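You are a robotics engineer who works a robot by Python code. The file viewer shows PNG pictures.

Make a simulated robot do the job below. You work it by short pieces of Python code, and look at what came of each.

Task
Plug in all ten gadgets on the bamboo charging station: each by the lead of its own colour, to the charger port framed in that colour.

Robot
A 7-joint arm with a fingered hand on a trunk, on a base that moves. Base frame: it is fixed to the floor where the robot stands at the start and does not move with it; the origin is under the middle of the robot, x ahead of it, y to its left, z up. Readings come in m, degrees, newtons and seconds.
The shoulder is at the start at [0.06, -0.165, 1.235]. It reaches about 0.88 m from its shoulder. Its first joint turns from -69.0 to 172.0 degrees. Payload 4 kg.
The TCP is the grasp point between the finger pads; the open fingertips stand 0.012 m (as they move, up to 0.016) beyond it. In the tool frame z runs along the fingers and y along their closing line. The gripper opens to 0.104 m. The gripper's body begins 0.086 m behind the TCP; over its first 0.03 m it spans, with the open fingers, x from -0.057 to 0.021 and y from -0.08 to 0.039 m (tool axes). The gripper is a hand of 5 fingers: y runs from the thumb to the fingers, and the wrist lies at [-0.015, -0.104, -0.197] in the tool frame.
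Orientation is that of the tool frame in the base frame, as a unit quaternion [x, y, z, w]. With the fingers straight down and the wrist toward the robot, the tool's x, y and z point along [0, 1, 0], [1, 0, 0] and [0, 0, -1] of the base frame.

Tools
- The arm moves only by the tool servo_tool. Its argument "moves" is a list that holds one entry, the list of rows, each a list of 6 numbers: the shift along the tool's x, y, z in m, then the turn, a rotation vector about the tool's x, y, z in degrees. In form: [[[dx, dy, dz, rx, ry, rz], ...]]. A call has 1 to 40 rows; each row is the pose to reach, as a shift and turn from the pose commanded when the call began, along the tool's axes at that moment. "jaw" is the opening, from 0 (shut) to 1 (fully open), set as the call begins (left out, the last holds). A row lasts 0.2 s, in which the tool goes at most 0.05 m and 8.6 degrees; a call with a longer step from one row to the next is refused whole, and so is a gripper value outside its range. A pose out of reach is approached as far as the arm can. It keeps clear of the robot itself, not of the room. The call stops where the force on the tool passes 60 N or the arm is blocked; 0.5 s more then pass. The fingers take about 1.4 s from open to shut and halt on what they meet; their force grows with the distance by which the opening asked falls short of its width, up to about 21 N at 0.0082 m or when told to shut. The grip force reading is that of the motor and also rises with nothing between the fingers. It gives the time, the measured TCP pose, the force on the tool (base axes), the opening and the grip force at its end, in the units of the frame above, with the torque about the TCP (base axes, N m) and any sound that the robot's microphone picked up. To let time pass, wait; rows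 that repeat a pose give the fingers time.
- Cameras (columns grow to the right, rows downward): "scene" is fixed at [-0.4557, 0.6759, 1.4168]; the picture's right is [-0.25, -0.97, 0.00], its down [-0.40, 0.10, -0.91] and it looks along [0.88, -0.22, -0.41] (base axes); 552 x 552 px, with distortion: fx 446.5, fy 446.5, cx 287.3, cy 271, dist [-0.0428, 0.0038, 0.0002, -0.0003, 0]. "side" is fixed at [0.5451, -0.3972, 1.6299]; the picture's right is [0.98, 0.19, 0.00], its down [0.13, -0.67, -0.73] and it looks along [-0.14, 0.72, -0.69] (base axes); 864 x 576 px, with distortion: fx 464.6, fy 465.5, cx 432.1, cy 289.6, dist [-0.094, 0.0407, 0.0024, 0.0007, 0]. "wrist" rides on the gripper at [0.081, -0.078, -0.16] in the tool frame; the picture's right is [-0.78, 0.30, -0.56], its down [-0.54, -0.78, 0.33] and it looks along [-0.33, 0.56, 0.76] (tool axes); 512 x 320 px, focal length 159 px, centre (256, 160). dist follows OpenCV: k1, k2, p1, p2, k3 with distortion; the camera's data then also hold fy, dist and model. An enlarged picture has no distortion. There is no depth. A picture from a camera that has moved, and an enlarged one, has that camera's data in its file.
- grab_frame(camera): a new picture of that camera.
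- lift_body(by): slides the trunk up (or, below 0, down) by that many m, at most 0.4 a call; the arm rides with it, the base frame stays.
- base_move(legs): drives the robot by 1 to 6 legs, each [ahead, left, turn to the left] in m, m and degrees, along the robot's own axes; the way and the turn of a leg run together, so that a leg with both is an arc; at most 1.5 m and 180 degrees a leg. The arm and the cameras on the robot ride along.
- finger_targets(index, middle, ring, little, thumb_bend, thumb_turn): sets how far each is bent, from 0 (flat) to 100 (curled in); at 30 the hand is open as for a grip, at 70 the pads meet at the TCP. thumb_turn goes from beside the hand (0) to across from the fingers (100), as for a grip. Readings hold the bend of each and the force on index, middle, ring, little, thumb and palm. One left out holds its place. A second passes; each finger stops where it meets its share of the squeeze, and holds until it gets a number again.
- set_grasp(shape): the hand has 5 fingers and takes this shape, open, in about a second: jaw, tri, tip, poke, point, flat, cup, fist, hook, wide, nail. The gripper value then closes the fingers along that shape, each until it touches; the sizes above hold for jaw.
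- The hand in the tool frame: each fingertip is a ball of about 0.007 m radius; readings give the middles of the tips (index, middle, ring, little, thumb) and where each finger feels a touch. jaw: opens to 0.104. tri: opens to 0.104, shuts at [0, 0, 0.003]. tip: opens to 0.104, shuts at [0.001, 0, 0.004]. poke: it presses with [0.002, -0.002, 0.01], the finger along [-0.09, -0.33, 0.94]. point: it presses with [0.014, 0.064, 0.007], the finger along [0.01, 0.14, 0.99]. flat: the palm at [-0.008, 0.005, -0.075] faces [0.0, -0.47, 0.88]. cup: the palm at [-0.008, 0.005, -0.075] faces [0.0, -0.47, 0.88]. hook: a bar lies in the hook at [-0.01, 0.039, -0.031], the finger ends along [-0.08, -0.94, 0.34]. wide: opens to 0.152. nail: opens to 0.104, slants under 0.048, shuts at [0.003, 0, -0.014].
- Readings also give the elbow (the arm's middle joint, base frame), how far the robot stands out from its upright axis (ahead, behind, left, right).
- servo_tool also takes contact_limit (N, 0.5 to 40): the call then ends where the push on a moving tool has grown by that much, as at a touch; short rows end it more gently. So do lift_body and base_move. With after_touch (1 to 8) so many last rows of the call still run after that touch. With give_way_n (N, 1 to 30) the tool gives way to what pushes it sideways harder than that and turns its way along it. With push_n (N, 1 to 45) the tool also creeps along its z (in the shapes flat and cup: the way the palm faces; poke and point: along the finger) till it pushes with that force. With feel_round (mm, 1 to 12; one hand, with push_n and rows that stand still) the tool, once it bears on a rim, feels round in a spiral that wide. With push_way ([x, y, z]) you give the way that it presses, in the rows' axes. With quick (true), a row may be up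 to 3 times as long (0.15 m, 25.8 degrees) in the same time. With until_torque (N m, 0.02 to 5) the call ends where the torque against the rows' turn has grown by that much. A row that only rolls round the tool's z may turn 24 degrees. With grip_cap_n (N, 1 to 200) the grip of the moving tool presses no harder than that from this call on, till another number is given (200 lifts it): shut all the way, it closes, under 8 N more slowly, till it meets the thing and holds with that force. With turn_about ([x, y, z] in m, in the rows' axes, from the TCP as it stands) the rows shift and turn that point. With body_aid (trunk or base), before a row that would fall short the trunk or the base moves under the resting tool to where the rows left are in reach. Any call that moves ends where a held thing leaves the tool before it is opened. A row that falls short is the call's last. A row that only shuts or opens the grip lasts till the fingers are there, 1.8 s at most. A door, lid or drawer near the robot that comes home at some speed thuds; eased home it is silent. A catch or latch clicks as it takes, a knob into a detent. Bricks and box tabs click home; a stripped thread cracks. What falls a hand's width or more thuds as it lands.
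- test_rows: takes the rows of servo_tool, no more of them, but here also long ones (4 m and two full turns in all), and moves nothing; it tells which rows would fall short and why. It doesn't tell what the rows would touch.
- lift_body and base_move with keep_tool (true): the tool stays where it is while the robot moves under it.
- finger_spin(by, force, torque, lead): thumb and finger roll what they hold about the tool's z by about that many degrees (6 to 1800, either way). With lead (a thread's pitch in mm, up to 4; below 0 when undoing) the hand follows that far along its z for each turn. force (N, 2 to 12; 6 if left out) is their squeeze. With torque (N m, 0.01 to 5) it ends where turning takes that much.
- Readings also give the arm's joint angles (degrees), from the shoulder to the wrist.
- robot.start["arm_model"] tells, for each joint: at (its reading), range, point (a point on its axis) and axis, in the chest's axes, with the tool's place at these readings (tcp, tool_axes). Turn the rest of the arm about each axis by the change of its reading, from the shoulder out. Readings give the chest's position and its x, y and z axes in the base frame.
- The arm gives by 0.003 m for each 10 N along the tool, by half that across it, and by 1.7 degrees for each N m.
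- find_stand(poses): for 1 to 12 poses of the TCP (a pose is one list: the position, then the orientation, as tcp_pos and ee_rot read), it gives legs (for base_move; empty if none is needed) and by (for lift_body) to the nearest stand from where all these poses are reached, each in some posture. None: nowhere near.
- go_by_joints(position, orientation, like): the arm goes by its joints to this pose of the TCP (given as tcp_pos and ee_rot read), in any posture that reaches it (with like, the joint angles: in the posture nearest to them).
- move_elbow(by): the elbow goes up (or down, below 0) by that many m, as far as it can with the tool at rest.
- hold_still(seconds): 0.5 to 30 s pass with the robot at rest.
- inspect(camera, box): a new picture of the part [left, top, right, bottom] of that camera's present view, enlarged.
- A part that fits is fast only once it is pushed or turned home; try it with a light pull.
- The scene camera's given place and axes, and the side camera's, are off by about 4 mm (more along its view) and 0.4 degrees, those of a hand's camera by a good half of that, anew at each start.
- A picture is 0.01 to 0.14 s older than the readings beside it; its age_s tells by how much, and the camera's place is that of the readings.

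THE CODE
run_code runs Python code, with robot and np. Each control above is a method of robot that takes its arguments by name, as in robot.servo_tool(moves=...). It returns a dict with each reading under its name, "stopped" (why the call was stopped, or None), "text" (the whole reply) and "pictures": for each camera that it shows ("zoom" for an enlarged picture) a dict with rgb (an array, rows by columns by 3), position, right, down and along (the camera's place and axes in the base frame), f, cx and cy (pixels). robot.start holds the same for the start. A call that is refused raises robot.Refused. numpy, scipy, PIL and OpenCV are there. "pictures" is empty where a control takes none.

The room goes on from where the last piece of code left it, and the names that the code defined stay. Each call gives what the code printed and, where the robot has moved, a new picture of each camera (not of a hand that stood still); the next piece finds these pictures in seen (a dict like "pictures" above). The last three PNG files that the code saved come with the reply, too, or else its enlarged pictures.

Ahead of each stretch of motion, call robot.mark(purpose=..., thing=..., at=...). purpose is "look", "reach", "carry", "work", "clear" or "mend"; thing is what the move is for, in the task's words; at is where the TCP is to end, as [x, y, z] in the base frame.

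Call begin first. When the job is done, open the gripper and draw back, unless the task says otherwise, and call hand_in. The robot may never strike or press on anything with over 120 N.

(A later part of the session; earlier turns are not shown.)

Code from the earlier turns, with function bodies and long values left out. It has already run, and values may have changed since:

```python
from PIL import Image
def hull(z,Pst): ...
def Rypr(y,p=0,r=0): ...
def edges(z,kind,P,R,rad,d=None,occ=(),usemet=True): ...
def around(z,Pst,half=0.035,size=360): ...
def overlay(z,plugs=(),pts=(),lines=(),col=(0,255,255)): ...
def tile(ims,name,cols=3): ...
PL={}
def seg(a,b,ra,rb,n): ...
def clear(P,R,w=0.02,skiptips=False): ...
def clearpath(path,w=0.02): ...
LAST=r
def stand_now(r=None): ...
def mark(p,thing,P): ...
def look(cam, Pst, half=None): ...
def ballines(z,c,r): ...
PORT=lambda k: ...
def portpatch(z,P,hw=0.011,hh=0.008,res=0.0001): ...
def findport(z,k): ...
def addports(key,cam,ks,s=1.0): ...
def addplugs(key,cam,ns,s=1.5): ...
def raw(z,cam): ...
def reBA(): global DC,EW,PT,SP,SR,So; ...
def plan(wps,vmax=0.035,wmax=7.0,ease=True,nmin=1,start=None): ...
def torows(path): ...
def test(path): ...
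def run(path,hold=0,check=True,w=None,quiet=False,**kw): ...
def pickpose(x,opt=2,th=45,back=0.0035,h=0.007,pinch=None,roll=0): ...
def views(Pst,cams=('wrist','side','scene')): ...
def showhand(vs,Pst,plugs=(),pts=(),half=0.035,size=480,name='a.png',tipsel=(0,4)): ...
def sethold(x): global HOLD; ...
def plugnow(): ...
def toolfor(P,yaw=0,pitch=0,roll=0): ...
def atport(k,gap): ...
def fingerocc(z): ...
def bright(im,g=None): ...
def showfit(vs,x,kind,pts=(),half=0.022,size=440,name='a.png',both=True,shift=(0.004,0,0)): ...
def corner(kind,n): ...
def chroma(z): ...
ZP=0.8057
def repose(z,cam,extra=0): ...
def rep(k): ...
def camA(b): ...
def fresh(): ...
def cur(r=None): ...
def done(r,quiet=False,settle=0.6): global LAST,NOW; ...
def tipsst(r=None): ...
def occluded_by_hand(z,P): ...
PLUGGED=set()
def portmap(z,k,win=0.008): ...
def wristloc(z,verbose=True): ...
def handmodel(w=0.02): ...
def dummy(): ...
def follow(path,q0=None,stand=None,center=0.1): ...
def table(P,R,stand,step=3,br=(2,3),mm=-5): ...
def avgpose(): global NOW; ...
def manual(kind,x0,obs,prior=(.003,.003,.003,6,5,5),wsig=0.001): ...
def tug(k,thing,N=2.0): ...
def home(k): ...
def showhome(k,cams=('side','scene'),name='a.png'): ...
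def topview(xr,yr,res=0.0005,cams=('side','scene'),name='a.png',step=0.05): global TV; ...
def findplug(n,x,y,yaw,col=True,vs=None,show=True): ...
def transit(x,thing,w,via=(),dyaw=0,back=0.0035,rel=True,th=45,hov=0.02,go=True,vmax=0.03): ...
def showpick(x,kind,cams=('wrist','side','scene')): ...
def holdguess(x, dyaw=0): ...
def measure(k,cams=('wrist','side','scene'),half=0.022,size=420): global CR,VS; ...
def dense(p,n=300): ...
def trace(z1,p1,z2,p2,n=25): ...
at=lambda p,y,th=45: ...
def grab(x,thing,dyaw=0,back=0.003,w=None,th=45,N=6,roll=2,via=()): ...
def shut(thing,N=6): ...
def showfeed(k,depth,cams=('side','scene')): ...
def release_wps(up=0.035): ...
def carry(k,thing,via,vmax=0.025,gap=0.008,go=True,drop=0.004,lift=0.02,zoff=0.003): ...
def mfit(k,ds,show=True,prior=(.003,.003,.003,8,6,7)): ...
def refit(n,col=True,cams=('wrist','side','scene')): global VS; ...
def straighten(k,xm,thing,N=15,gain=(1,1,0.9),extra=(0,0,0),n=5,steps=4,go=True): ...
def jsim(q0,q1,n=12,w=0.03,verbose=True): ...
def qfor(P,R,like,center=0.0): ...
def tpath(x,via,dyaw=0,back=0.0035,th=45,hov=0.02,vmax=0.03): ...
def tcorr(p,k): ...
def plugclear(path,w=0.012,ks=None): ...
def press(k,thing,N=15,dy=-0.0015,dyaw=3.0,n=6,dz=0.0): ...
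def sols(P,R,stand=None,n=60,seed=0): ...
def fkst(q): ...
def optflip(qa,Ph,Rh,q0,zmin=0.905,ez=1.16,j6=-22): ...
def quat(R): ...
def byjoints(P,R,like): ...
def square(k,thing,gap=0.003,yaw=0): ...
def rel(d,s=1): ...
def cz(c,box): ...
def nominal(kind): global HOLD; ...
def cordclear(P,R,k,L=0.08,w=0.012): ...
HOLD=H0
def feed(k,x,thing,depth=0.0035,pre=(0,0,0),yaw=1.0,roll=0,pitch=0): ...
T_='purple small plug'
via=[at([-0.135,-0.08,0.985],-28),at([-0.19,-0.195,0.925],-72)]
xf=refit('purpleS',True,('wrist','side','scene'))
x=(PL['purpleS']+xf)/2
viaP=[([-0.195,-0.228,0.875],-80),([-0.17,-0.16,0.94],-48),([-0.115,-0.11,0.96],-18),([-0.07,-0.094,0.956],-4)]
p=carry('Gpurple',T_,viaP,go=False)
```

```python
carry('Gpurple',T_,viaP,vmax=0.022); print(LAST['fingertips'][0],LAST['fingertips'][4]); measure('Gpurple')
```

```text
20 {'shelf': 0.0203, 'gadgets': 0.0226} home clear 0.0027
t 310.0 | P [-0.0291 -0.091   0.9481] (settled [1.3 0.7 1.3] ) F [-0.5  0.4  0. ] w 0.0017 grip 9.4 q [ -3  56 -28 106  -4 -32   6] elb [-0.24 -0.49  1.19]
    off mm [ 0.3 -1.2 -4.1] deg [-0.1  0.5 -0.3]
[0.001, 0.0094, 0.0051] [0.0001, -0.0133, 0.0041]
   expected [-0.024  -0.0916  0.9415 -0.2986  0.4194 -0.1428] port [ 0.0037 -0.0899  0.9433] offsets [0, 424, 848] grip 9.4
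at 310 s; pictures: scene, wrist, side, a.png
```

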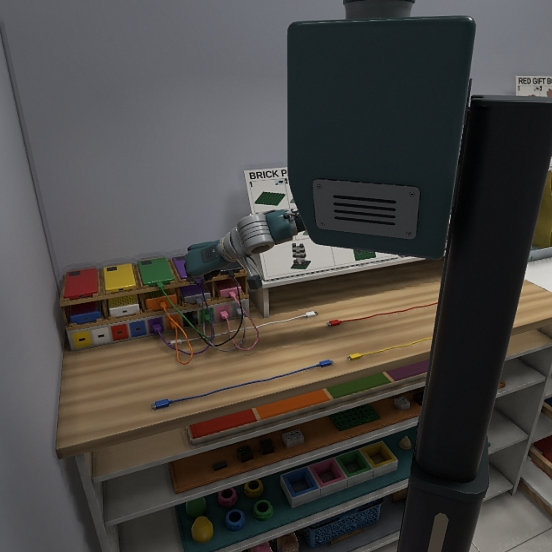

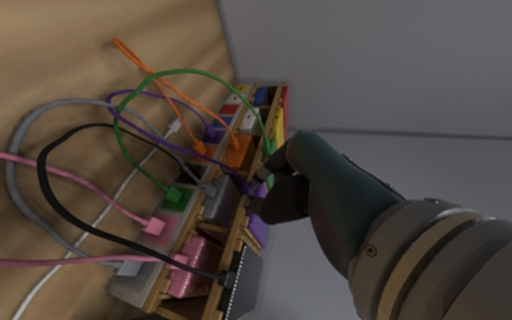

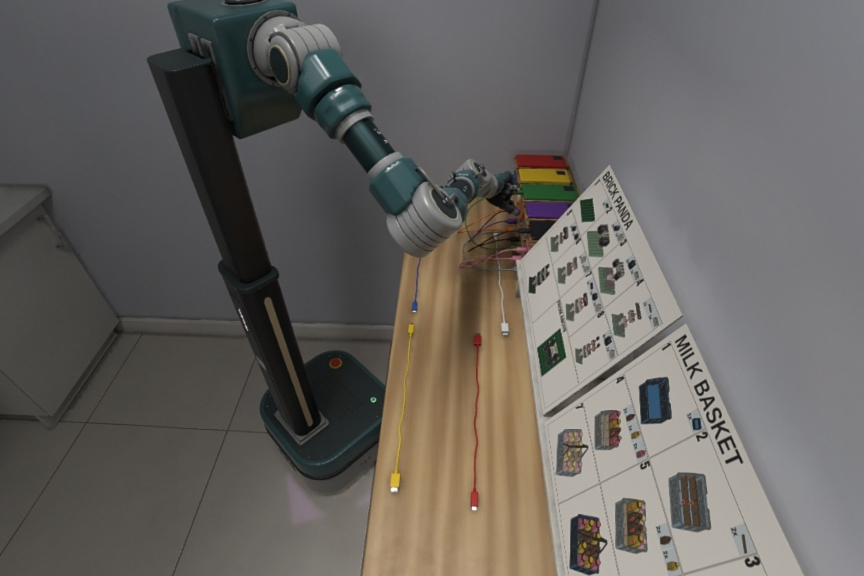

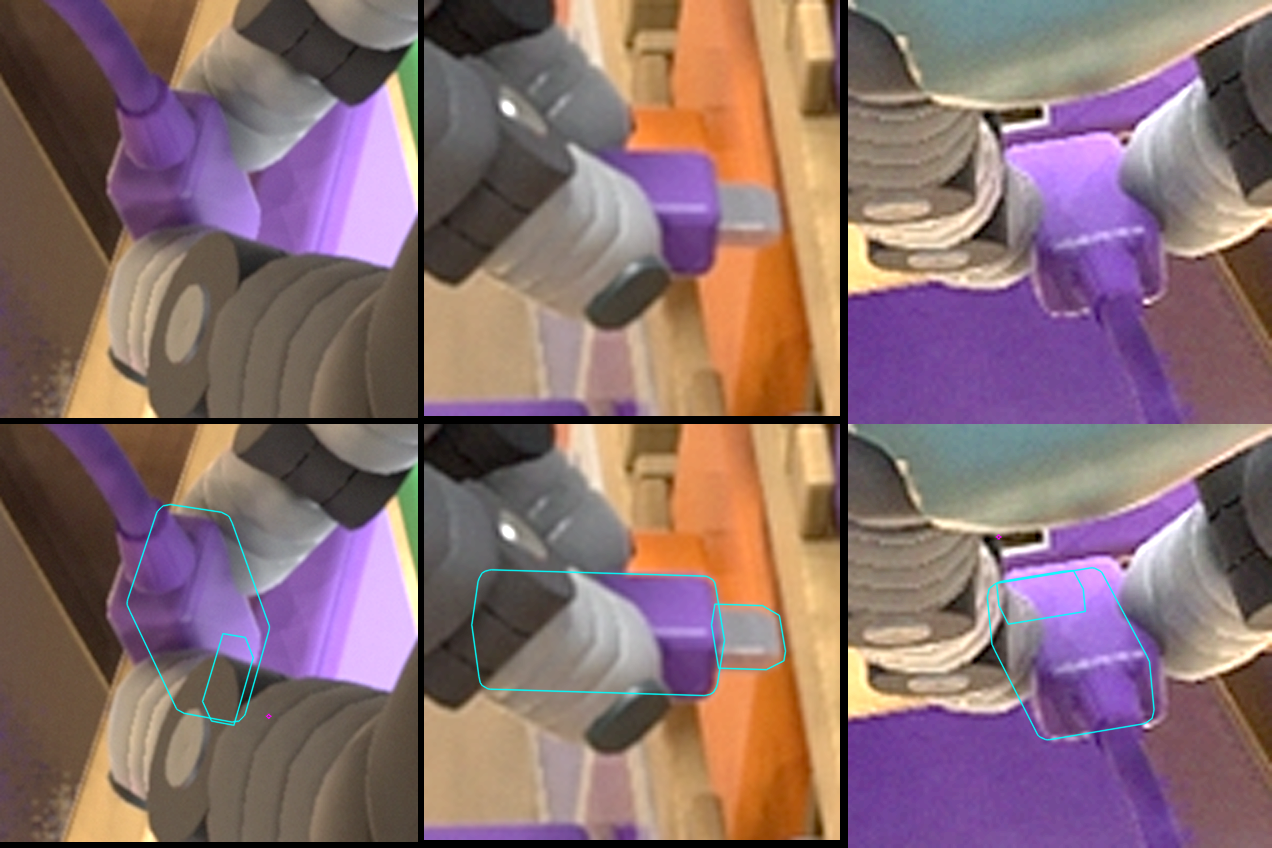

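```python
xm=mfit('Gpurple',[dict(rtl=(217,98),rtr=(183,202),rbr=(106,188),ftl=(261,205)),dict(ftl=(288,153),ftr=(293,210),fbr=(287,276),mtl=(348,187),mtr=(354,228)),dict(rtl=(190,247),rtr=(312,227),rbr=(319,297),rbl=(194,318),ftr=(267,131),ftl=(155,149))],prior=(.003,.003,.003,10,6,10))
```

```text
res [-0.9 -0.5 -0.8 -1.4  2.3 -0.5 -0.2  2.4 -1.2 -0.3 -0.3  1.1 -0.7 -2.4  1.8  0.7  1.4 -1.   2.7  0.8 -1.4  2.  -2.1 -1.2  3.1 -2.6 -1.1  1.9  0.2  1.2] wrist shift [-0.5 -0.4 -1.2]
   fit [-0.0245 -0.0928  0.9423 -1.4363 -1.2483  0.379 ] tip vs port [-9.  -3.3 -0.6]
at 310 s; pictures: a.png
```

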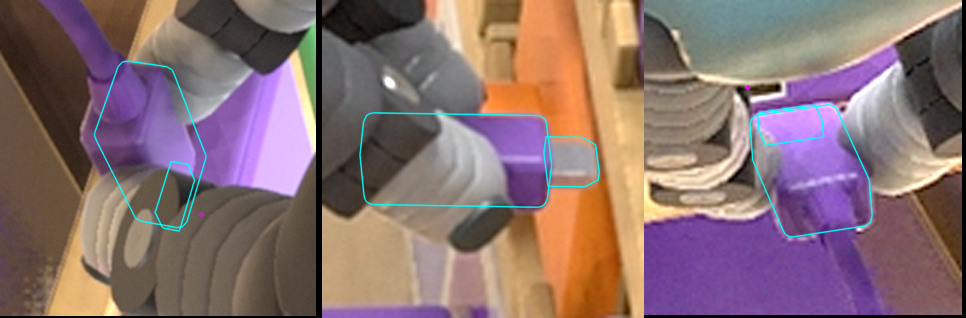

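```python
T_='purple small plug into the purple gadget'
tip,F=feed('Gpurple',xm,T_,depth=0.0033,yaw=-0.5,roll=2,pre=(0,-0.0005,-0.0007)); showfeed('Gpurple',0.002)
```

```text
feed: F [-2.9 -0.2 -0.2] [0.002, 0.0087, 0.0053] [-0.0024, -0.0117, 0.0035]
   tip vs port mm [2.  1.6 1.2] (home at 6.8) ypr [-0.4  0.1  2.4] ff 20.3 21.0 tq [-0.   -0.02 -0.04]
at 312 s; pictures: scene, wrist, side, a.png
```

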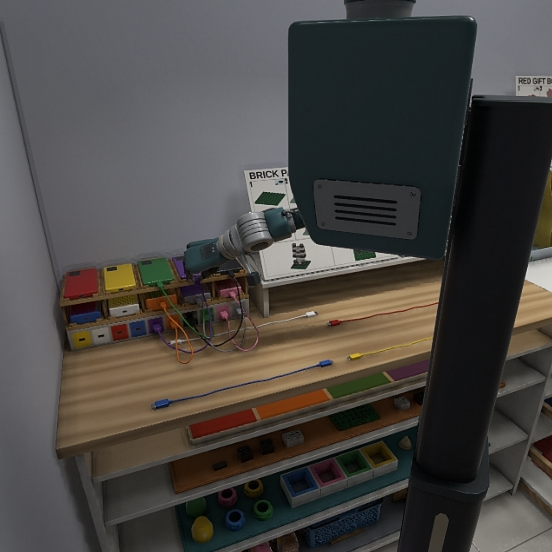

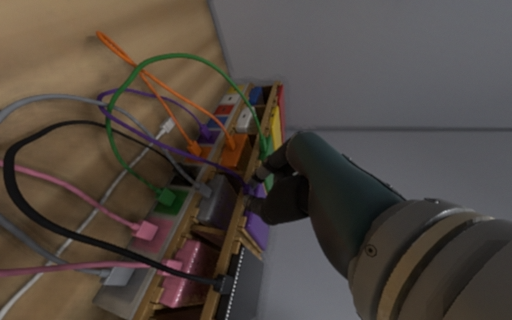

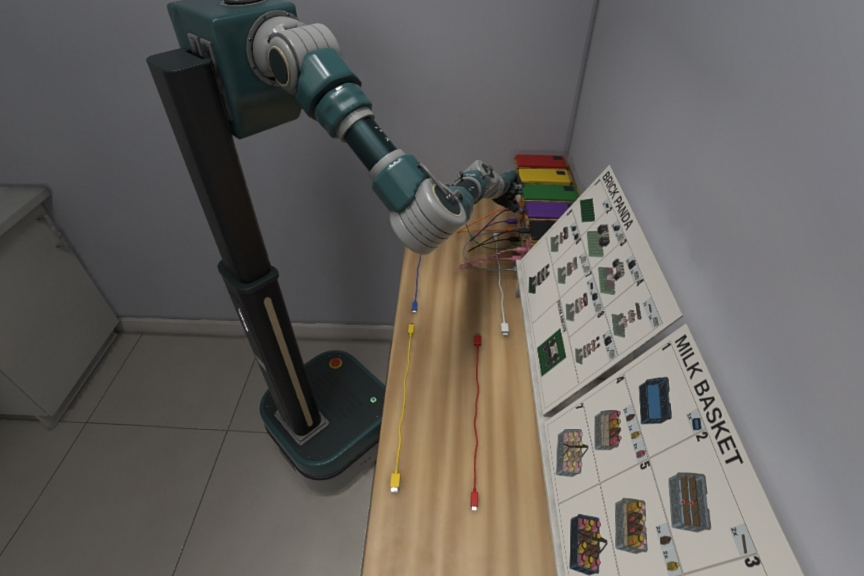

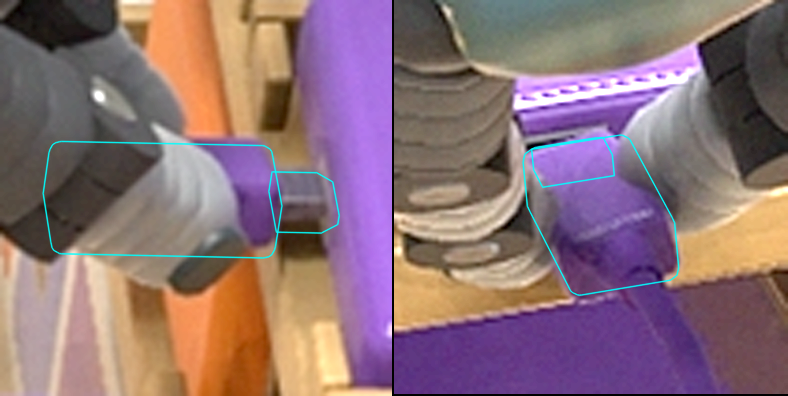

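```python
xq=plugnow(); xq[3:]=(2,0,-8)
ok=straighten('Gpurple',xq,T_,N=15,gain=(0.6,1,0.55),extra=(0,-0.0005,-0.0003),n=7,steps=3); print(LAST['fingertips'][0],LAST['fingertips'][4])
if ok: tug('Gpurple',T_); PLUGGED.add('Gpurple')
showhome('Gpurple')
```

```text
clear {'shelf': 0.0091, 'gadgets': 0.0118} shift [ 0.1 -0.5 -0.1] every row is in reach
    mean force: [-12.17, -3.14, 2.08]
   press: F [-14.5  -1.1   2.3]
   tip vs port mm [7.1 1.9 0.8] (home at 6.8) ypr [-1.2  0.5  6.8] ff 23.5 25.6 tq [-0.02  0.07 -0.03]
[0.002, 0.0087, 0.0053] [0.0009, -0.0124, 0.0027]
at 314 s; pictures: scene, wrist, side, a.png
```

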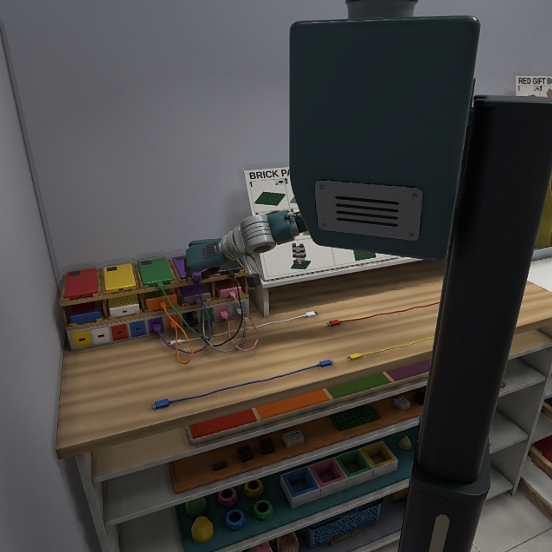

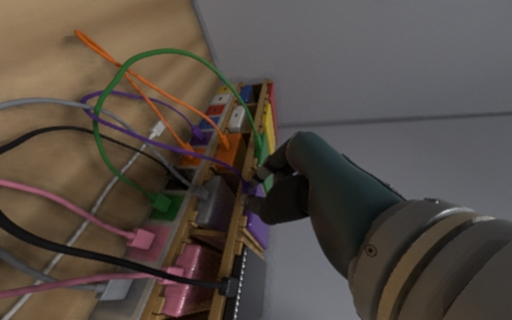

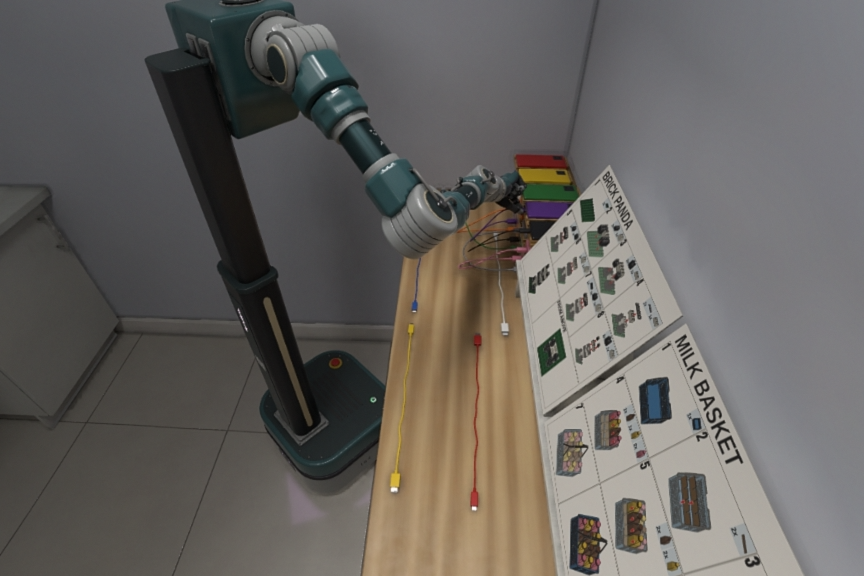

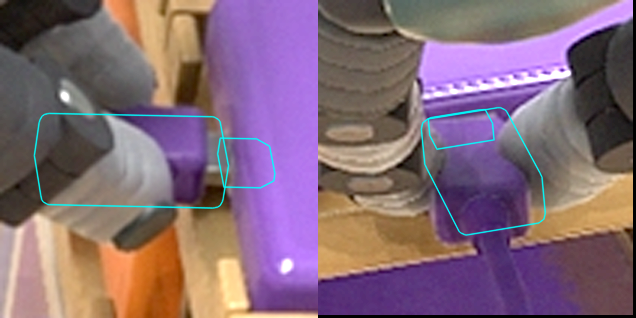

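```python
xq=plugnow(); xq[3:]=(-5,-1,9)
ok=straighten('Gpurple',xq,T_,N=15,gain=(0.6,1,0.6),extra=(0,-0.0008,0.0002),n=4,steps=3); print(LAST['fingertips'][0],LAST['fingertips'][4])
if ok: tug('Gpurple',T_); PLUGGED.add('Gpurple')
showhome('Gpurple')
```

```text
clear {'shelf': 0.0037, 'gadgets': 0.0061} shift [-0.1 -1.1  0.2] every row is in reach
    mean force: [-12.83, -3.02, 1.71] / heard: snap
   press: F [-14.   -1.1   1.8]
   tip vs port mm [10.4  1.8  1. ] (home at 6.8) ypr [1.8 1.4 1.5] ff 23.5 25.2 tq [-0.05  0.07 -0.02]
[0.002, 0.0087, 0.0053] [0.0009, -0.0124, 0.0027]
    mean force: [-0.2, -0.23, -0.51]
   tug: F [ 3.7  0.5 -1. ]
   tip vs port mm [6.  0.3 0.2] (home at 6.8) ypr [1.3 0.8 1.2] ff 20.8 21.2 tq [ 0.04 -0.03 -0.04]
at 318 s; pictures: scene, wrist, side, a.png
```

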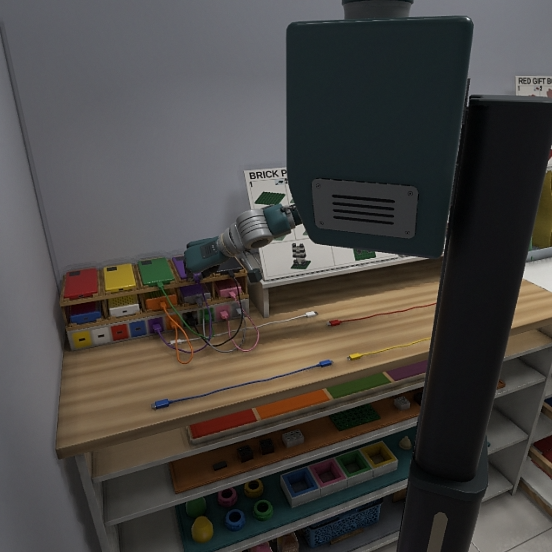

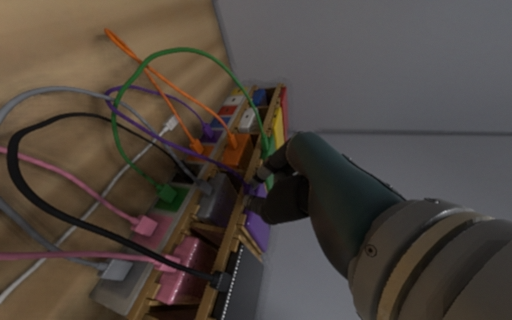

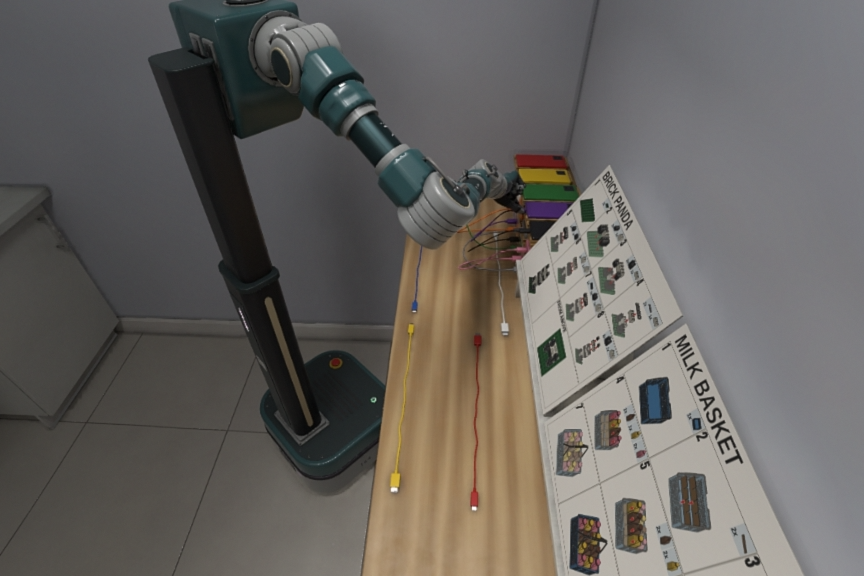

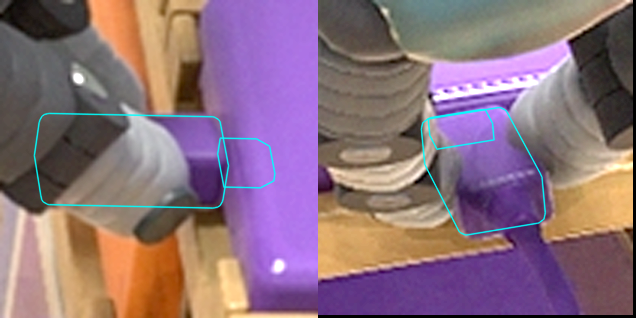

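```python
H0=HOLD; nominal('B')
pk=lambda x,y,yaw: pickpose(np.array([x,y,ZP,yaw,0,0]),h=0.0068,back=0.003,roll=2)
KEY={'yelB':pk(-0.285,-0.765,-90),'whiB':pk(-0.075,-0.385,-80),'whiOut':at([-0.11,-0.63,0.86],-80),'redB':pk(-0.126,-0.425,70),'bluB':pk(-0.279,0.048,85),
 'Cyel':toolfor(home('Cyellow')[:3]),'Cblu':toolfor(home('Cblue')[:3]),'Gred':toolfor(home('Gred')[:3]),'lane':at([-0.23,0.15,0.88],45),
 'bluS':pk(-0.245,-0.19,-110),'redS':pk(-0.22,-0.16,-105),'yelS':pk(-0.22,-0.06,-105)}
HOLD=H0
s0=stand_now()
for sd in [s0,(s0[0],s0[1],s0[2],1.31),(s0[0],s0[1]+0.12,s0[2],1.385),(s0[0],s0[1]+0.12,s0[2],1.32),(s0[0],s0[1]+0.18,s0[2],1.385)]:
    print(np.round(sd,3))
    for k,(P,R) in KEY.items():
        s=[o for o in sols(P,R,sd,n=24) if o[2][1]<P[1]+0.3]
        neg=[o for o in s if o[1][5]<0]; pos=[o for o in s if o[1][5]>0]
        print('   ',k,'j6<0:',(neg[0][0],neg[0][1].astype(int).tolist()) if neg else None,'| j6>0:',(pos[0][0],pos[0][1].astype(int).tolist()) if pos else None)
```

```text
[-0.607 -0.245 46.865  1.39 ]
    yelB j6<0: (np.float64(17.0), [-40, -6, 67, 78, -8, -7, -7]) | j6>0: None
    whiB j6<0: (np.float64(33.0), [-13, 47, -32, 90, -18, -82, 69]) | j6>0: (np.float64(6.0), [52, -17, 130, 89, -120, 23, 7])
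    whiOut j6<0: (np.float64(48.0), [-3, 83, -87, 94, -9, -67, 119]) | j6>0: None
    redB j6<0: (np.float64(0.0), [164, 120, 147, 39, 154, -82, 151]) | j6>0: (np.float64(33.0), [-16, 60, -34, 39, -26, 82, -29])
    bluB j6<0: (np.float64(13.0), [3, 2, 5, 74, 60, -84, -159]) | j6>0: (np.float64(61.0), [24, 38, -66, 74, -60, 40, 21])
    Cyel j6<0: (np.float64(28.0), [43, 7, -59, 30, -26, -18, 26]) | j6>0: (np.float64(4.0), [46, -19, 72, 30, -153, 10, 22])
    Cblu j6<0: (np.float64(56.0), [33, 33, -68, 66, -23, -28, 34]) | j6>0: (np.float64(6.0), [56, 33, -111, 66, 158, 36, -112])
    Gred j6<0: (np.float64(48.0), [45, 25, -64, 67, 0, -38, 8]) | j6>0: None
    lane j6<0: (np.float64(57.0), [34, 34, -75, 87, 17, -18, -27]) | j6>0: (np.float64(21.0), [20, 28, -52, 87, -143, 25, 116])
    bluS j6<0: (np.float64(7.0), [46, 26, -107, 77, 52, -108, 124]) | j6>0: (np.float64(6.0), [45, 26, -106, 77, -130, 109, -57])
    redS j6<0: (np.float64(5.0), [44, 24, -101, 72, 42, -110, 114]) | j6>0: (np.float64(11.0), [51, 22, -114, 72, -126, 104, -61])
    yelS j6<0: (np.float64(6.0), [44, 8, -92, 48, 36, -109, 102]) | j6>0: (np.float64(0.0), [27, 1, -46, 48, 164, 113, -99])
[-0.607 -0.245 46.865  1.31 ]
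    yelB j6<0: (np.float64(15.0), [-51, -8, 64, 95, -1, -17, -4]) | j6>0: None
    whiB j6<0: (np.float64(25.0), [-20, 55, -24, 106, -13, -90, 65]) | j6>0: (np.float64(0.0), [-6, -17, 46, 106, 133, 44, 172])
    whiOut j6<0: (np.float64(35.0), [19, 97, -108, 109, -10, -67, 117]) | j6>0: None
    redB j6<0: (np.float64(2.0), [50, 40, 142, 63, -82, -113, 111]) | j6>0: (np.float64(23.0), [-38, 47, 27, 63, -64, 92, -6])
    bluB j6<0: (np.float64(30.0), [25, 45, -62, 91, 111, -40, -142]) | j6>0: (np.float64(53.0), [11, 37, -39, 91, -86, 54, 42])
    Cyel j6<0: (np.float64(42.0), [45, 19, -64, 56, -4, -33, 11]) | j6>0: None
    Cblu j6<0: (np.float64(61.0), [39, 42, -72, 83, -8, -38, 25]) | j6>0: None
    Gred j6<0: (np.float64(56.0), [60, 33, -81, 78, 12, -46, 16]) | j6>0: None
    lane j6<0: (np.float64(44.0), [27, 34, -56, 100, 32, -33, -48]) | j6>0: (np.float64(17.0), [25, 33, -53, 100, -147, 34, 128])
    bluS j6<0: (np.float64(0.0), [-5, -23, 7, 94, -78, -97, 42]) | j6>0: (np.float64(0.0), [-4, -5, -11, 94, 121, 115, -131])
    redS j6<0: (np.float64(0.0), [0, -23, 8, 90, -79, -94, 40]) | j6>0: (np.float64(3.0), [60, 28, -114, 90, -121, 112, -56])
    yelS j6<0: (np.float64(2.0), [14, -21, 1, 69, -75, -104, 49]) | j6>0: (np.float64(8.0), [66, 12, -121, 69, -109, 107, -63])
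[-0.607 -0.125 46.865  1.385]
    yelB j6<0: (np.float64(20.0), [130, 125, 125, 51, -36, -52, 152]) | j6>0: None
    whiB j6<0: (np.float64(42.0), [-18, 66, -46, 90, -10, -73, 91]) | j6>0: (np.float64(0.0), [5, -15, 78, 90, 164, 19, 132])
    whiOut j6<0: (np.float64(31.0), [-26, 8, 76, 79, 26, -25, -57]) | j6>0: None
    redB j6<0: None | j6>0: None
    bluB j6<0: (np.float64(7.0), [-10, 5, 16, 85, 63, -93, -165]) | j6>0: (np.float64(59.0), [22, 55, -76, 85, -39, 35, 2])
    Cyel j6<0: (np.float64(55.0), [34, 32, -68, 65, -21, -29, 32]) | j6>0: (np.float64(4.0), [57, 32, -112, 65, 160, 36, -112])
    Cblu j6<0: (np.float64(62.0), [30, 51, -78, 82, -34, -31, 54]) | j6>0: (np.float64(19.0), [49, 51, -108, 82, 145, 39, -107])
    Gred j6<0: (np.float64(55.0), [42, 46, -72, 89, -3, -41, 22]) | j6>0: None
    lane j6<0: (np.float64(41.0), [26, 51, -76, 103, -6, -14, -4]) | j6>0: (np.float64(33.0), [-5, 33, -29, 103, -131, 29, 93])
    bluS j6<0: (np.float64(11.0), [58, 33, -136, 93, 61, -92, 140]) | j6>0: (np.float64(5.0), [31, 44, -96, 93, -144, 110, -57])
    redS j6<0: (np.float64(12.0), [59, 31, -135, 90, 60, -93, 134]) | j6>0: (np.float64(8.0), [40, 40, -105, 90, -141, 107, -58])
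    yelS j6<0: (np.float64(7.0), [48, 26, -108, 77, 48, -108, 119]) | j6>0: (np.float64(9.0), [50, 26, -112, 77, -129, 106, -60])
[-0.607 -0.125 46.865  1.32 ]
    yelB j6<0: (np.float64(12.0), [127, 112, 112, 68, -28, -62, 160]) | j6>0: None
    whiB j6<0: (np.float64(37.0), [-19, 78, -49, 103, -4, -78, 95]) | j6>0: (np.float64(0.0), [1, -16, 73, 103, 164, 31, 134])
    whiOut j6<0: (np.float64(30.0), [-27, 7, 80, 90, 25, -36, -55]) | j6>0: (np.float64(10.0), [-23, 6, 84, 90, -154, 38, 118])
    redB j6<0: (np.float64(0.0), [158, 116, 147, 24, 160, -100, 142]) | j6>0: (np.float64(11.0), [10, 66, -134, 24, 48, 104, -53])
    bluB j6<0: (np.float64(18.0), [-13, 6, 15, 99, 66, -97, -154]) | j6>0: (np.float64(45.0), [-14, 33, -9, 99, -92, 70, 32])
    Cyel j6<0: (np.float64(62.0), [39, 39, -71, 79, -9, -36, 25]) | j6>0: None
    Cblu j6<0: (np.float64(49.0), [38, 59, -84, 95, -23, -36, 47]) | j6>0: (np.float64(11.0), [5, -12, 34, 95, -153, 48, 73])
    Gred j6<0: (np.float64(46.0), [46, 50, -69, 98, 7, -47, 15]) | j6>0: None
    lane j6<0: (np.float64(30.0), [6, 47, -42, 114, 35, -28, -56]) | j6>0: (np.float64(27.0), [-3, 39, -29, 114, -137, 36, 107])
    bluS j6<0: (np.float64(8.0), [67, 38, -139, 107, 64, -96, 143]) | j6>0: (np.float64(0.0), [-16, -23, 18, 107, 107, 83, -144])
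    redS j6<0: (np.float64(14.0), [66, 38, -133, 104, 60, -100, 135]) | j6>0: (np.float64(1.0), [46, 46, -105, 104, -138, 114, -57])
    yelS j6<0: (np.float64(0.0), [-2, -23, 10, 91, -79, -91, 40]) | j6>0: (np.float64(3.0), [57, 31, -113, 91, -124, 112, -56])
[-0.607 -0.065 46.865  1.385]
    yelB j6<0: None | j6>0: None
    whiB j6<0: (np.float64(47.0), [-13, 72, -62, 86, -9, -68, 104]) | j6>0: (np.float64(0.0), [-8, -7, 69, 86, 164, 22, 147])
    whiOut j6<0: (np.float64(36.0), [-30, 16, 77, 66, 42, -21, -69]) | j6>0: (np.float64(0.0), [20, 73, -147, 66, 164, 54, -17])
    redB j6<0: None | j6>0: None
    bluB j6<0: (np.float64(9.0), [53, -13, 130, 88, -54, -106, 113]) | j6>0: (np.float64(56.0), [24, 61, -87, 88, -22, 34, -15])
    Cyel j6<0: (np.float64(64.0), [32, 41, -72, 74, -25, -30, 41]) | j6>0: (np.float64(11.0), [54, 41, -110, 74, 153, 38, -111])
    Cblu j6<0: (np.float64(58.0), [31, 59, -86, 86, -44, -33, 69]) | j6>0: (np.float64(28.0), [46, 58, -108, 86, 136, 39, -101])
    Gred j6<0: (np.float64(47.0), [42, 56, -77, 97, -8, -39, 31]) | j6>0: (np.float64(0.0), [6, -5, 18, 97, -164, 48, 96])
    lane j6<0: (np.float64(36.0), [19, 59, -73, 108, -26, -11, 12]) | j6>0: (np.float64(36.0), [42, 60, -102, 108, 128, 20, -131])
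    bluS j6<0: (np.float64(15.0), [41, 48, -116, 98, 43, -100, 133]) | j6>0: (np.float64(7.0), [22, 51, -90, 98, -151, 108, -58])
    redS j6<0: (np.float64(13.0), [42, 46, -113, 95, 39, -102, 126]) | j6>0: (np.float64(9.0), [32, 48, -99, 95, -149, 106, -60])
    yelS j6<0: (np.float64(17.0), [56, 30, -126, 86, 57, -98, 129]) | j6>0: (np.float64(8.0), [45, 35, -108, 86, -136, 107, -58])
at 318 s; pictures: none, as the robot has not moved
```

```python
TV=[look('side',[-0.285,-0.765,ZP])]; findplug('yellowB',-0.285,-0.765,-90)
H0=HOLD; nominal('B')
viaY1=[([-0.268,-0.725,0.92],-72),([-0.225,-0.64,1.05],-30),([-0.2,-0.55,1.125],15),([-0.225,-0.40,1.11],55),([-0.25,-0.15,1.075],65),([-0.25,0.10,1.07],62)]
viaY2=[([-0.2,0.165,0.99],40),([-0.125,0.192,0.90],15),([-0.07,0.197,0.85],3)]
up=np.array([0,0,0.06]); Ph,Rh=pickpose(PL['yellowB'],h=0.02)
seq=release_wps()+[at([-0.17,-0.35,1.0],-35),at([-0.255,-0.63,0.95],-72),(Ph+up,Rh),(Ph+up-[0,0,0.013],Rh)]+[(lambda a:(a[0]+up,a[1]))(toolfor(p,y)) for p,y in viaY1+viaY2+[(atport('Cyellow',0.01),0),(home('Cyellow')[:3],0)]]
HOLD=H0
print(test(seq))
pp=plan(seq,vmax=0.045,wmax=8)
for o in follow(pp,center=0.02)[::4]: print(o)
print(clearpath([(P-up,R) for P,R in pp[30:]]))
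```

```text
yellowB [ -0.2846  -0.7637   0.8057 -90.8319   0.       0.    ] [70] 0.78
every row is in reach
(array([ -0.,  60., -31., 107.,   2., -29.,   6.]), True, array([-0.22, -0.5 ,  1.21]))
(array([-19.,  60., -20., 129., -13., -54.,  20.]), True, array([-0.26, -0.54,  1.22]))
(array([-66.,  61.,   5., 139., -34., -65.,  46.]), np.False_, array([-0.33, -0.62,  1.3 ]))
(array([-66.,   2.,  30., 137., -21., -32.,   6.]), np.False_, array([-0.64, -0.55,  1.24]))
(array([-66., -10.,  46., 123.,  -9., -23.,  -0.]), True, array([-0.69, -0.5 ,  1.24]))
(array([-57.,  -6.,  58.,  99.,  -6., -19.,   4.]), True, array([-0.65, -0.51,  1.2 ]))
(array([-66.,  -6.,  55., 109.,   8., -12.,  -3.]), np.False_, array([-0.67, -0.53,  1.24]))
(array([-66.,  -0.,  57., 122.,   4.,  11.,  16.]), np.False_, array([-0.64, -0.55,  1.24]))
(array([-65.,  -6.,  89., 117., -68.,  62.,  64.]), True, array([-0.67, -0.53,  1.25]))
(array([-64.,   6.,  95., 112., -58.,  84.,  57.]), True, array([-0.61, -0.58,  1.25]))
(array([-61.,  15.,  92., 114., -55.,  99.,  51.]), True, array([-0.56, -0.59,  1.23]))
(array([-55.,  22.,  81., 124., -55., 103.,  49.]), True, array([-0.51, -0.6 ,  1.21]))
(array([-46.,  28.,  59., 139., -69.,  88.,  62.]), True, array([-0.46, -0.58,  1.18]))
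(array([-22.,  44.,  19., 140., -90.,  69.,  84.]), True, array([-0.32, -0.53,  1.16]))
(array([  15.,   37.,  -19.,  127., -112.,   67.,  102.]), True, array([-0.24, -0.38,  1.13]))
(array([  19.,   21.,  -27.,  110., -141.,   59.,  114.]), True, array([-0.28, -0.31,  1.09]))
(array([  18.,    6.,  -23.,   88., -164.,   45.,  129.]), np.False_, array([-0.34, -0.25,  1.07]))
(array([  36.,   12.,  -43.,   57., -164.,   32.,  172.]), np.False_, array([-0.26, -0.2 ,  1.13]))
{'bench': np.float64(0.0236), 'wall': np.float64(0.0042), 'riser': np.float64(0.2194), 'leg': np.float64(0.2734), 'station': np.float64(0.0081), 'shelf': np.float64(0.0213), 'gadgets': np.float64(0.0098), 'board': np.float64(0.2296)}
at 318 s; pictures: scene, wrist, side, b.png
```

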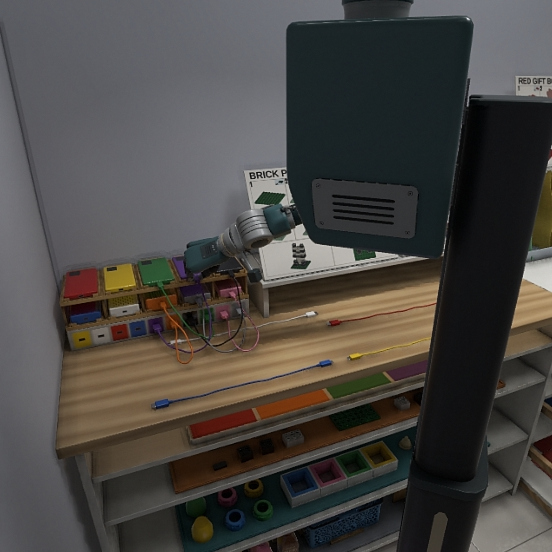

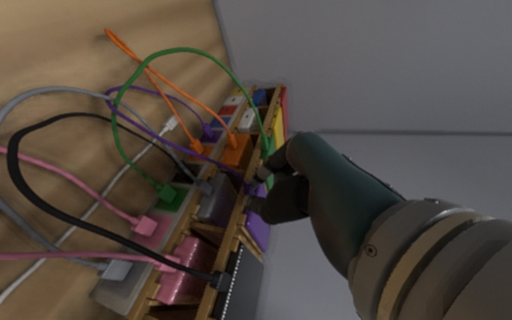

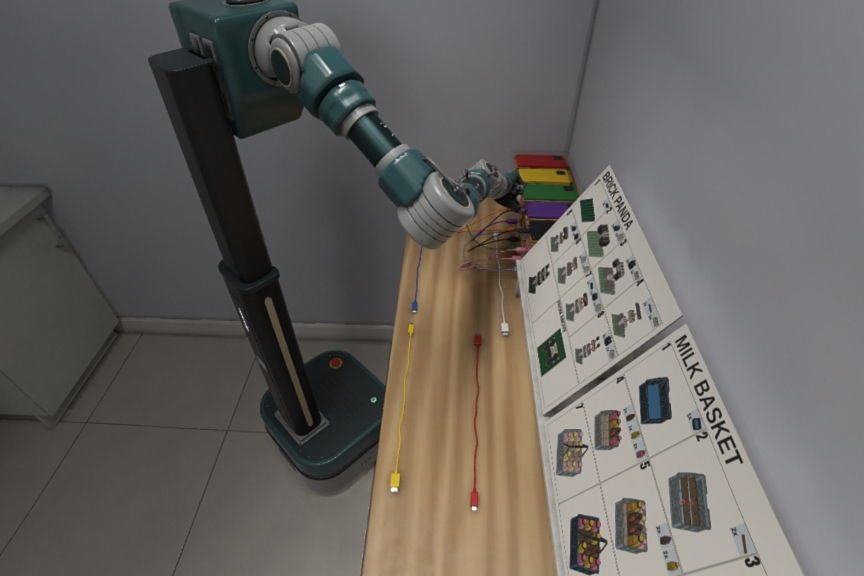

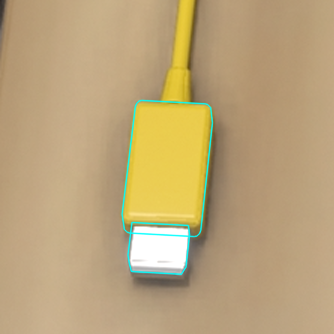

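```python
T_='yellow big plug'
p_=Rypr(PL['yellowB'][3])[:,0]; Ph,Rh=pickpose(PL['yellowB'],h=0.022); Ph=Ph-p_*0.004
wps=release_wps()+[at([-0.17,-0.35,1.0],-35),at([-0.255,-0.63,0.95],-72),(Ph+up,Rh)]
path=[cur()]*2+plan(wps,vmax=0.042,wmax=7); print(len(path),test(path),{k:float(v) for k,v in clearpath(path[3:]).items() if v<0.06})
mark('reach',T_,Ph); run(path,w=0.028); avgpose()
print(LAST['chest position'],cur()[0]-Ph)
```

```text
25 every row is in reach {'shelf': 0.0598, 'gadgets': 0.0561}
t 325.6 | P [-0.2827 -0.7547  0.8864] (settled [ 2.1 -0.7 -0.1] ) F [-1.3 -0.8  0. ] w 0.0268 grip 0.0 q [-61   0  50  96 -24 -24  31] elb [-0.64 -0.53  1.21]
    off mm [ 0.7 -0.8  0.3] deg [ 0.1 -0.   0.2]
[0.0079, 0.4108, 1.3891] [-0.0003 -0.0004  0.0604]
at 326 s; pictures: scene, wrist, side
```

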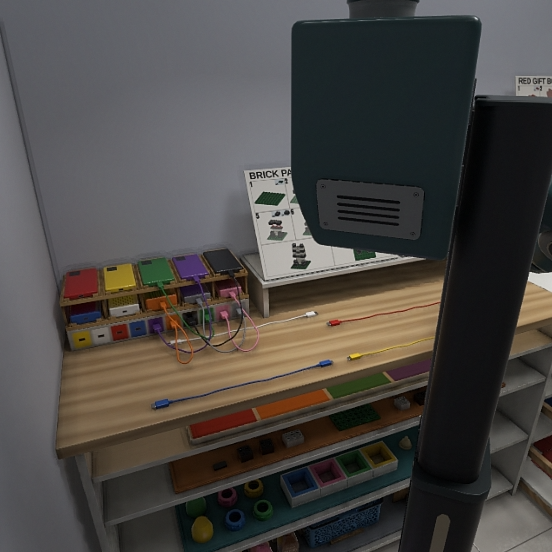

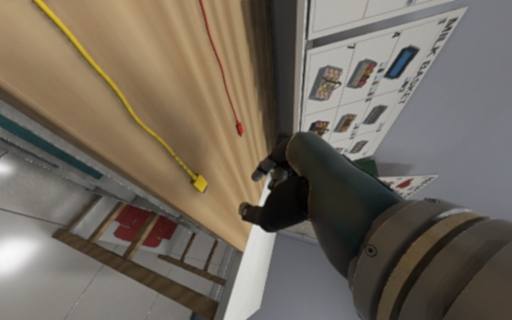

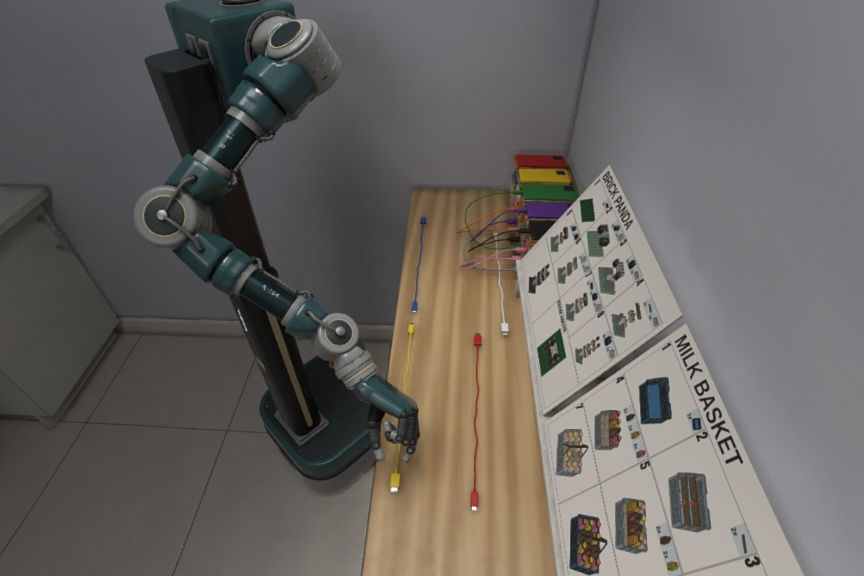

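```python
done(robot.lift_body(by=-0.06)); avgpose(); print(LAST['chest position'],cur()[0]-Ph)
xf=refit('yellowB',True,('wrist','side'))
ims=[cz('scene',[140,262,260,362]),cz('side',[455,175,545,275])]
tile([np.array(Image.fromarray(np.uint8(255*(i/255)**0.75)).resize((int(640*i.shape[1]/i.shape[0]),640))) for i in ims],'b.png',2)
```

```text
t 326.9 | P [-0.2836 -0.7552  0.8284] (settled [ 0.5 -1.6  2.3] ) F [ 0.4 -0.1  0.2] w 0.0268 grip 0.0 q [-62   0  50  96 -24 -24  31] elb [-0.64 -0.54  1.16]
[0.0082, 0.4111, 1.3282] [-0.0003 -0.0004  0.0012]
yellowB [ -0.2846  -0.7637   0.8057 -90.8319   0.       0.    ] -> [ -0.2861  -0.7617   0.8057 -85.894    0.       0.    ] [56, 32] 0.42
at 327 s; pictures: scene, wrist, side, a.png, b.png
```

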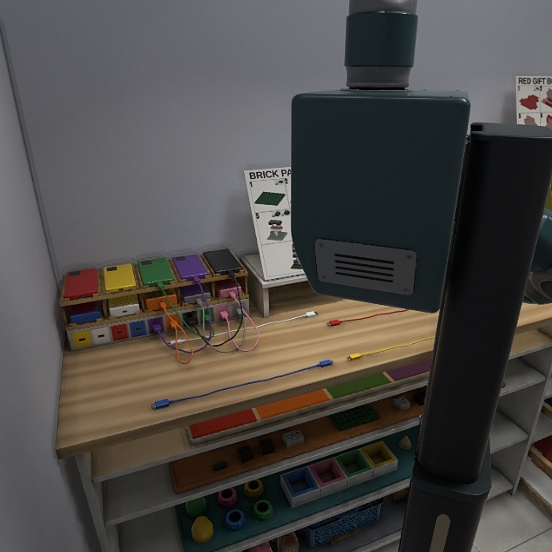

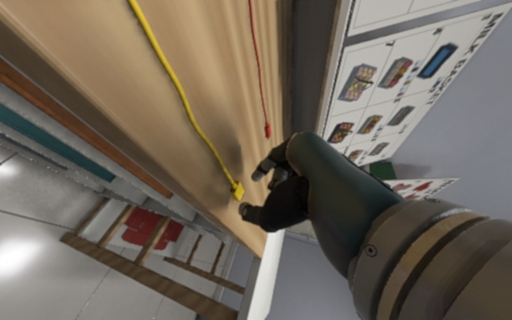

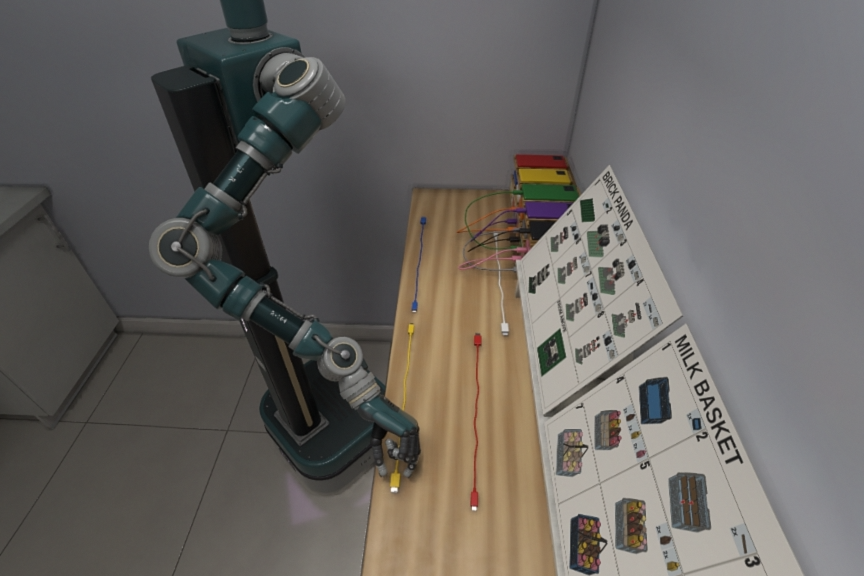

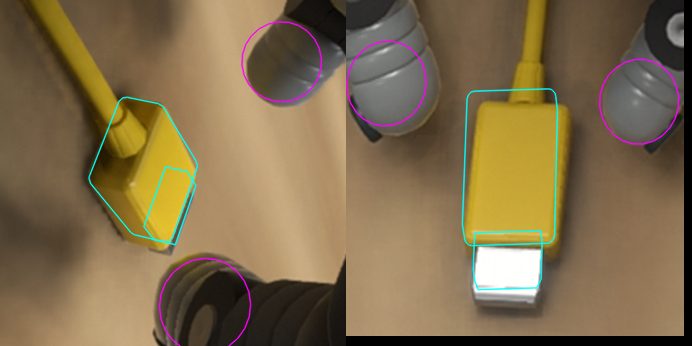

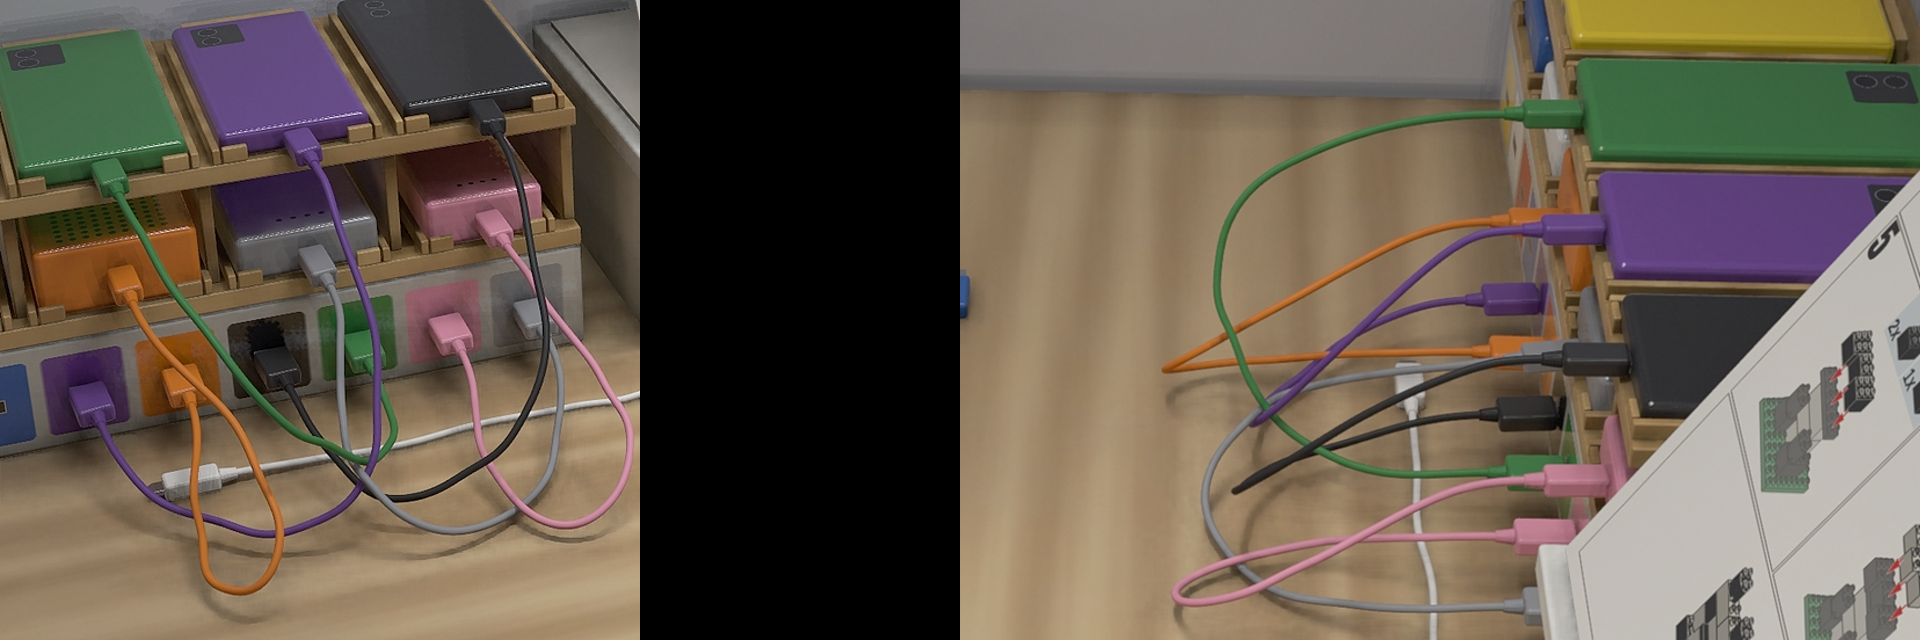

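```python
x=PL['yellowB'].copy(); x[3]=-89.5; x[0]-=0.0004
grab(x,T_,back=0.003,roll=2.5); shut(T_); print(holdguess(x), LAST['fingertips'][4],[l for l in LAST['text'].split('\n') if l.startswith('touch')])
x0=plugnow(); wps=[toolfor(x0[:3]+[0,0.002,0.02],x0[3])]+[toolfor(p,y) for p,y in viaY1]
print(test(wps+[toolfor(p,y) for p,y in viaY2+[(atport('Cyellow',0.01),0),(home('Cyellow')[:3],0)]]))
pathY=plan(wps,vmax=0.035,wmax=7); print(len(pathY),{k:float(v) for k,v in clearpath(pathY).items() if v<0.1})
showfit([look(c,x[:3]) for c in ('side',)],plugnow(),'B',[],both=True,size=300)
```

```text
near: [-0.9  0.6  0.6] F [-0.1  0.6  1.8]
    mean force: [-0.83, -0.12, 4.23]
down: [-1.1  0.4 -0.8] F [-0.5 -0.3  5.7] tips z [0.8076 0.8093] ff [0.1, 0.0, 0.1, 0.0, 5.8, 0.0]
    mean force: [0.85, 0.11, 5.85]
shut: grip 20.6 ff [27.1, 0.0, 0.1, 0.0, 21.0, 0.1] tips z [0.808  0.8099] apart 0.0238 F [ 1.3 -1.4  5.3]
[ -0.2839  -0.7637   0.8057 -89.3349   0.       0.    ] [-0.0021, -0.0125, 0.003] ['touch: [[0.0003, 0.0092, 0.006], -, -, -, [-0.0008, -0.0095, 0.0032]]']
every row is in reach
38 {'bench': 0.0167}
at 331 s; pictures: scene, wrist, side, a.png
```

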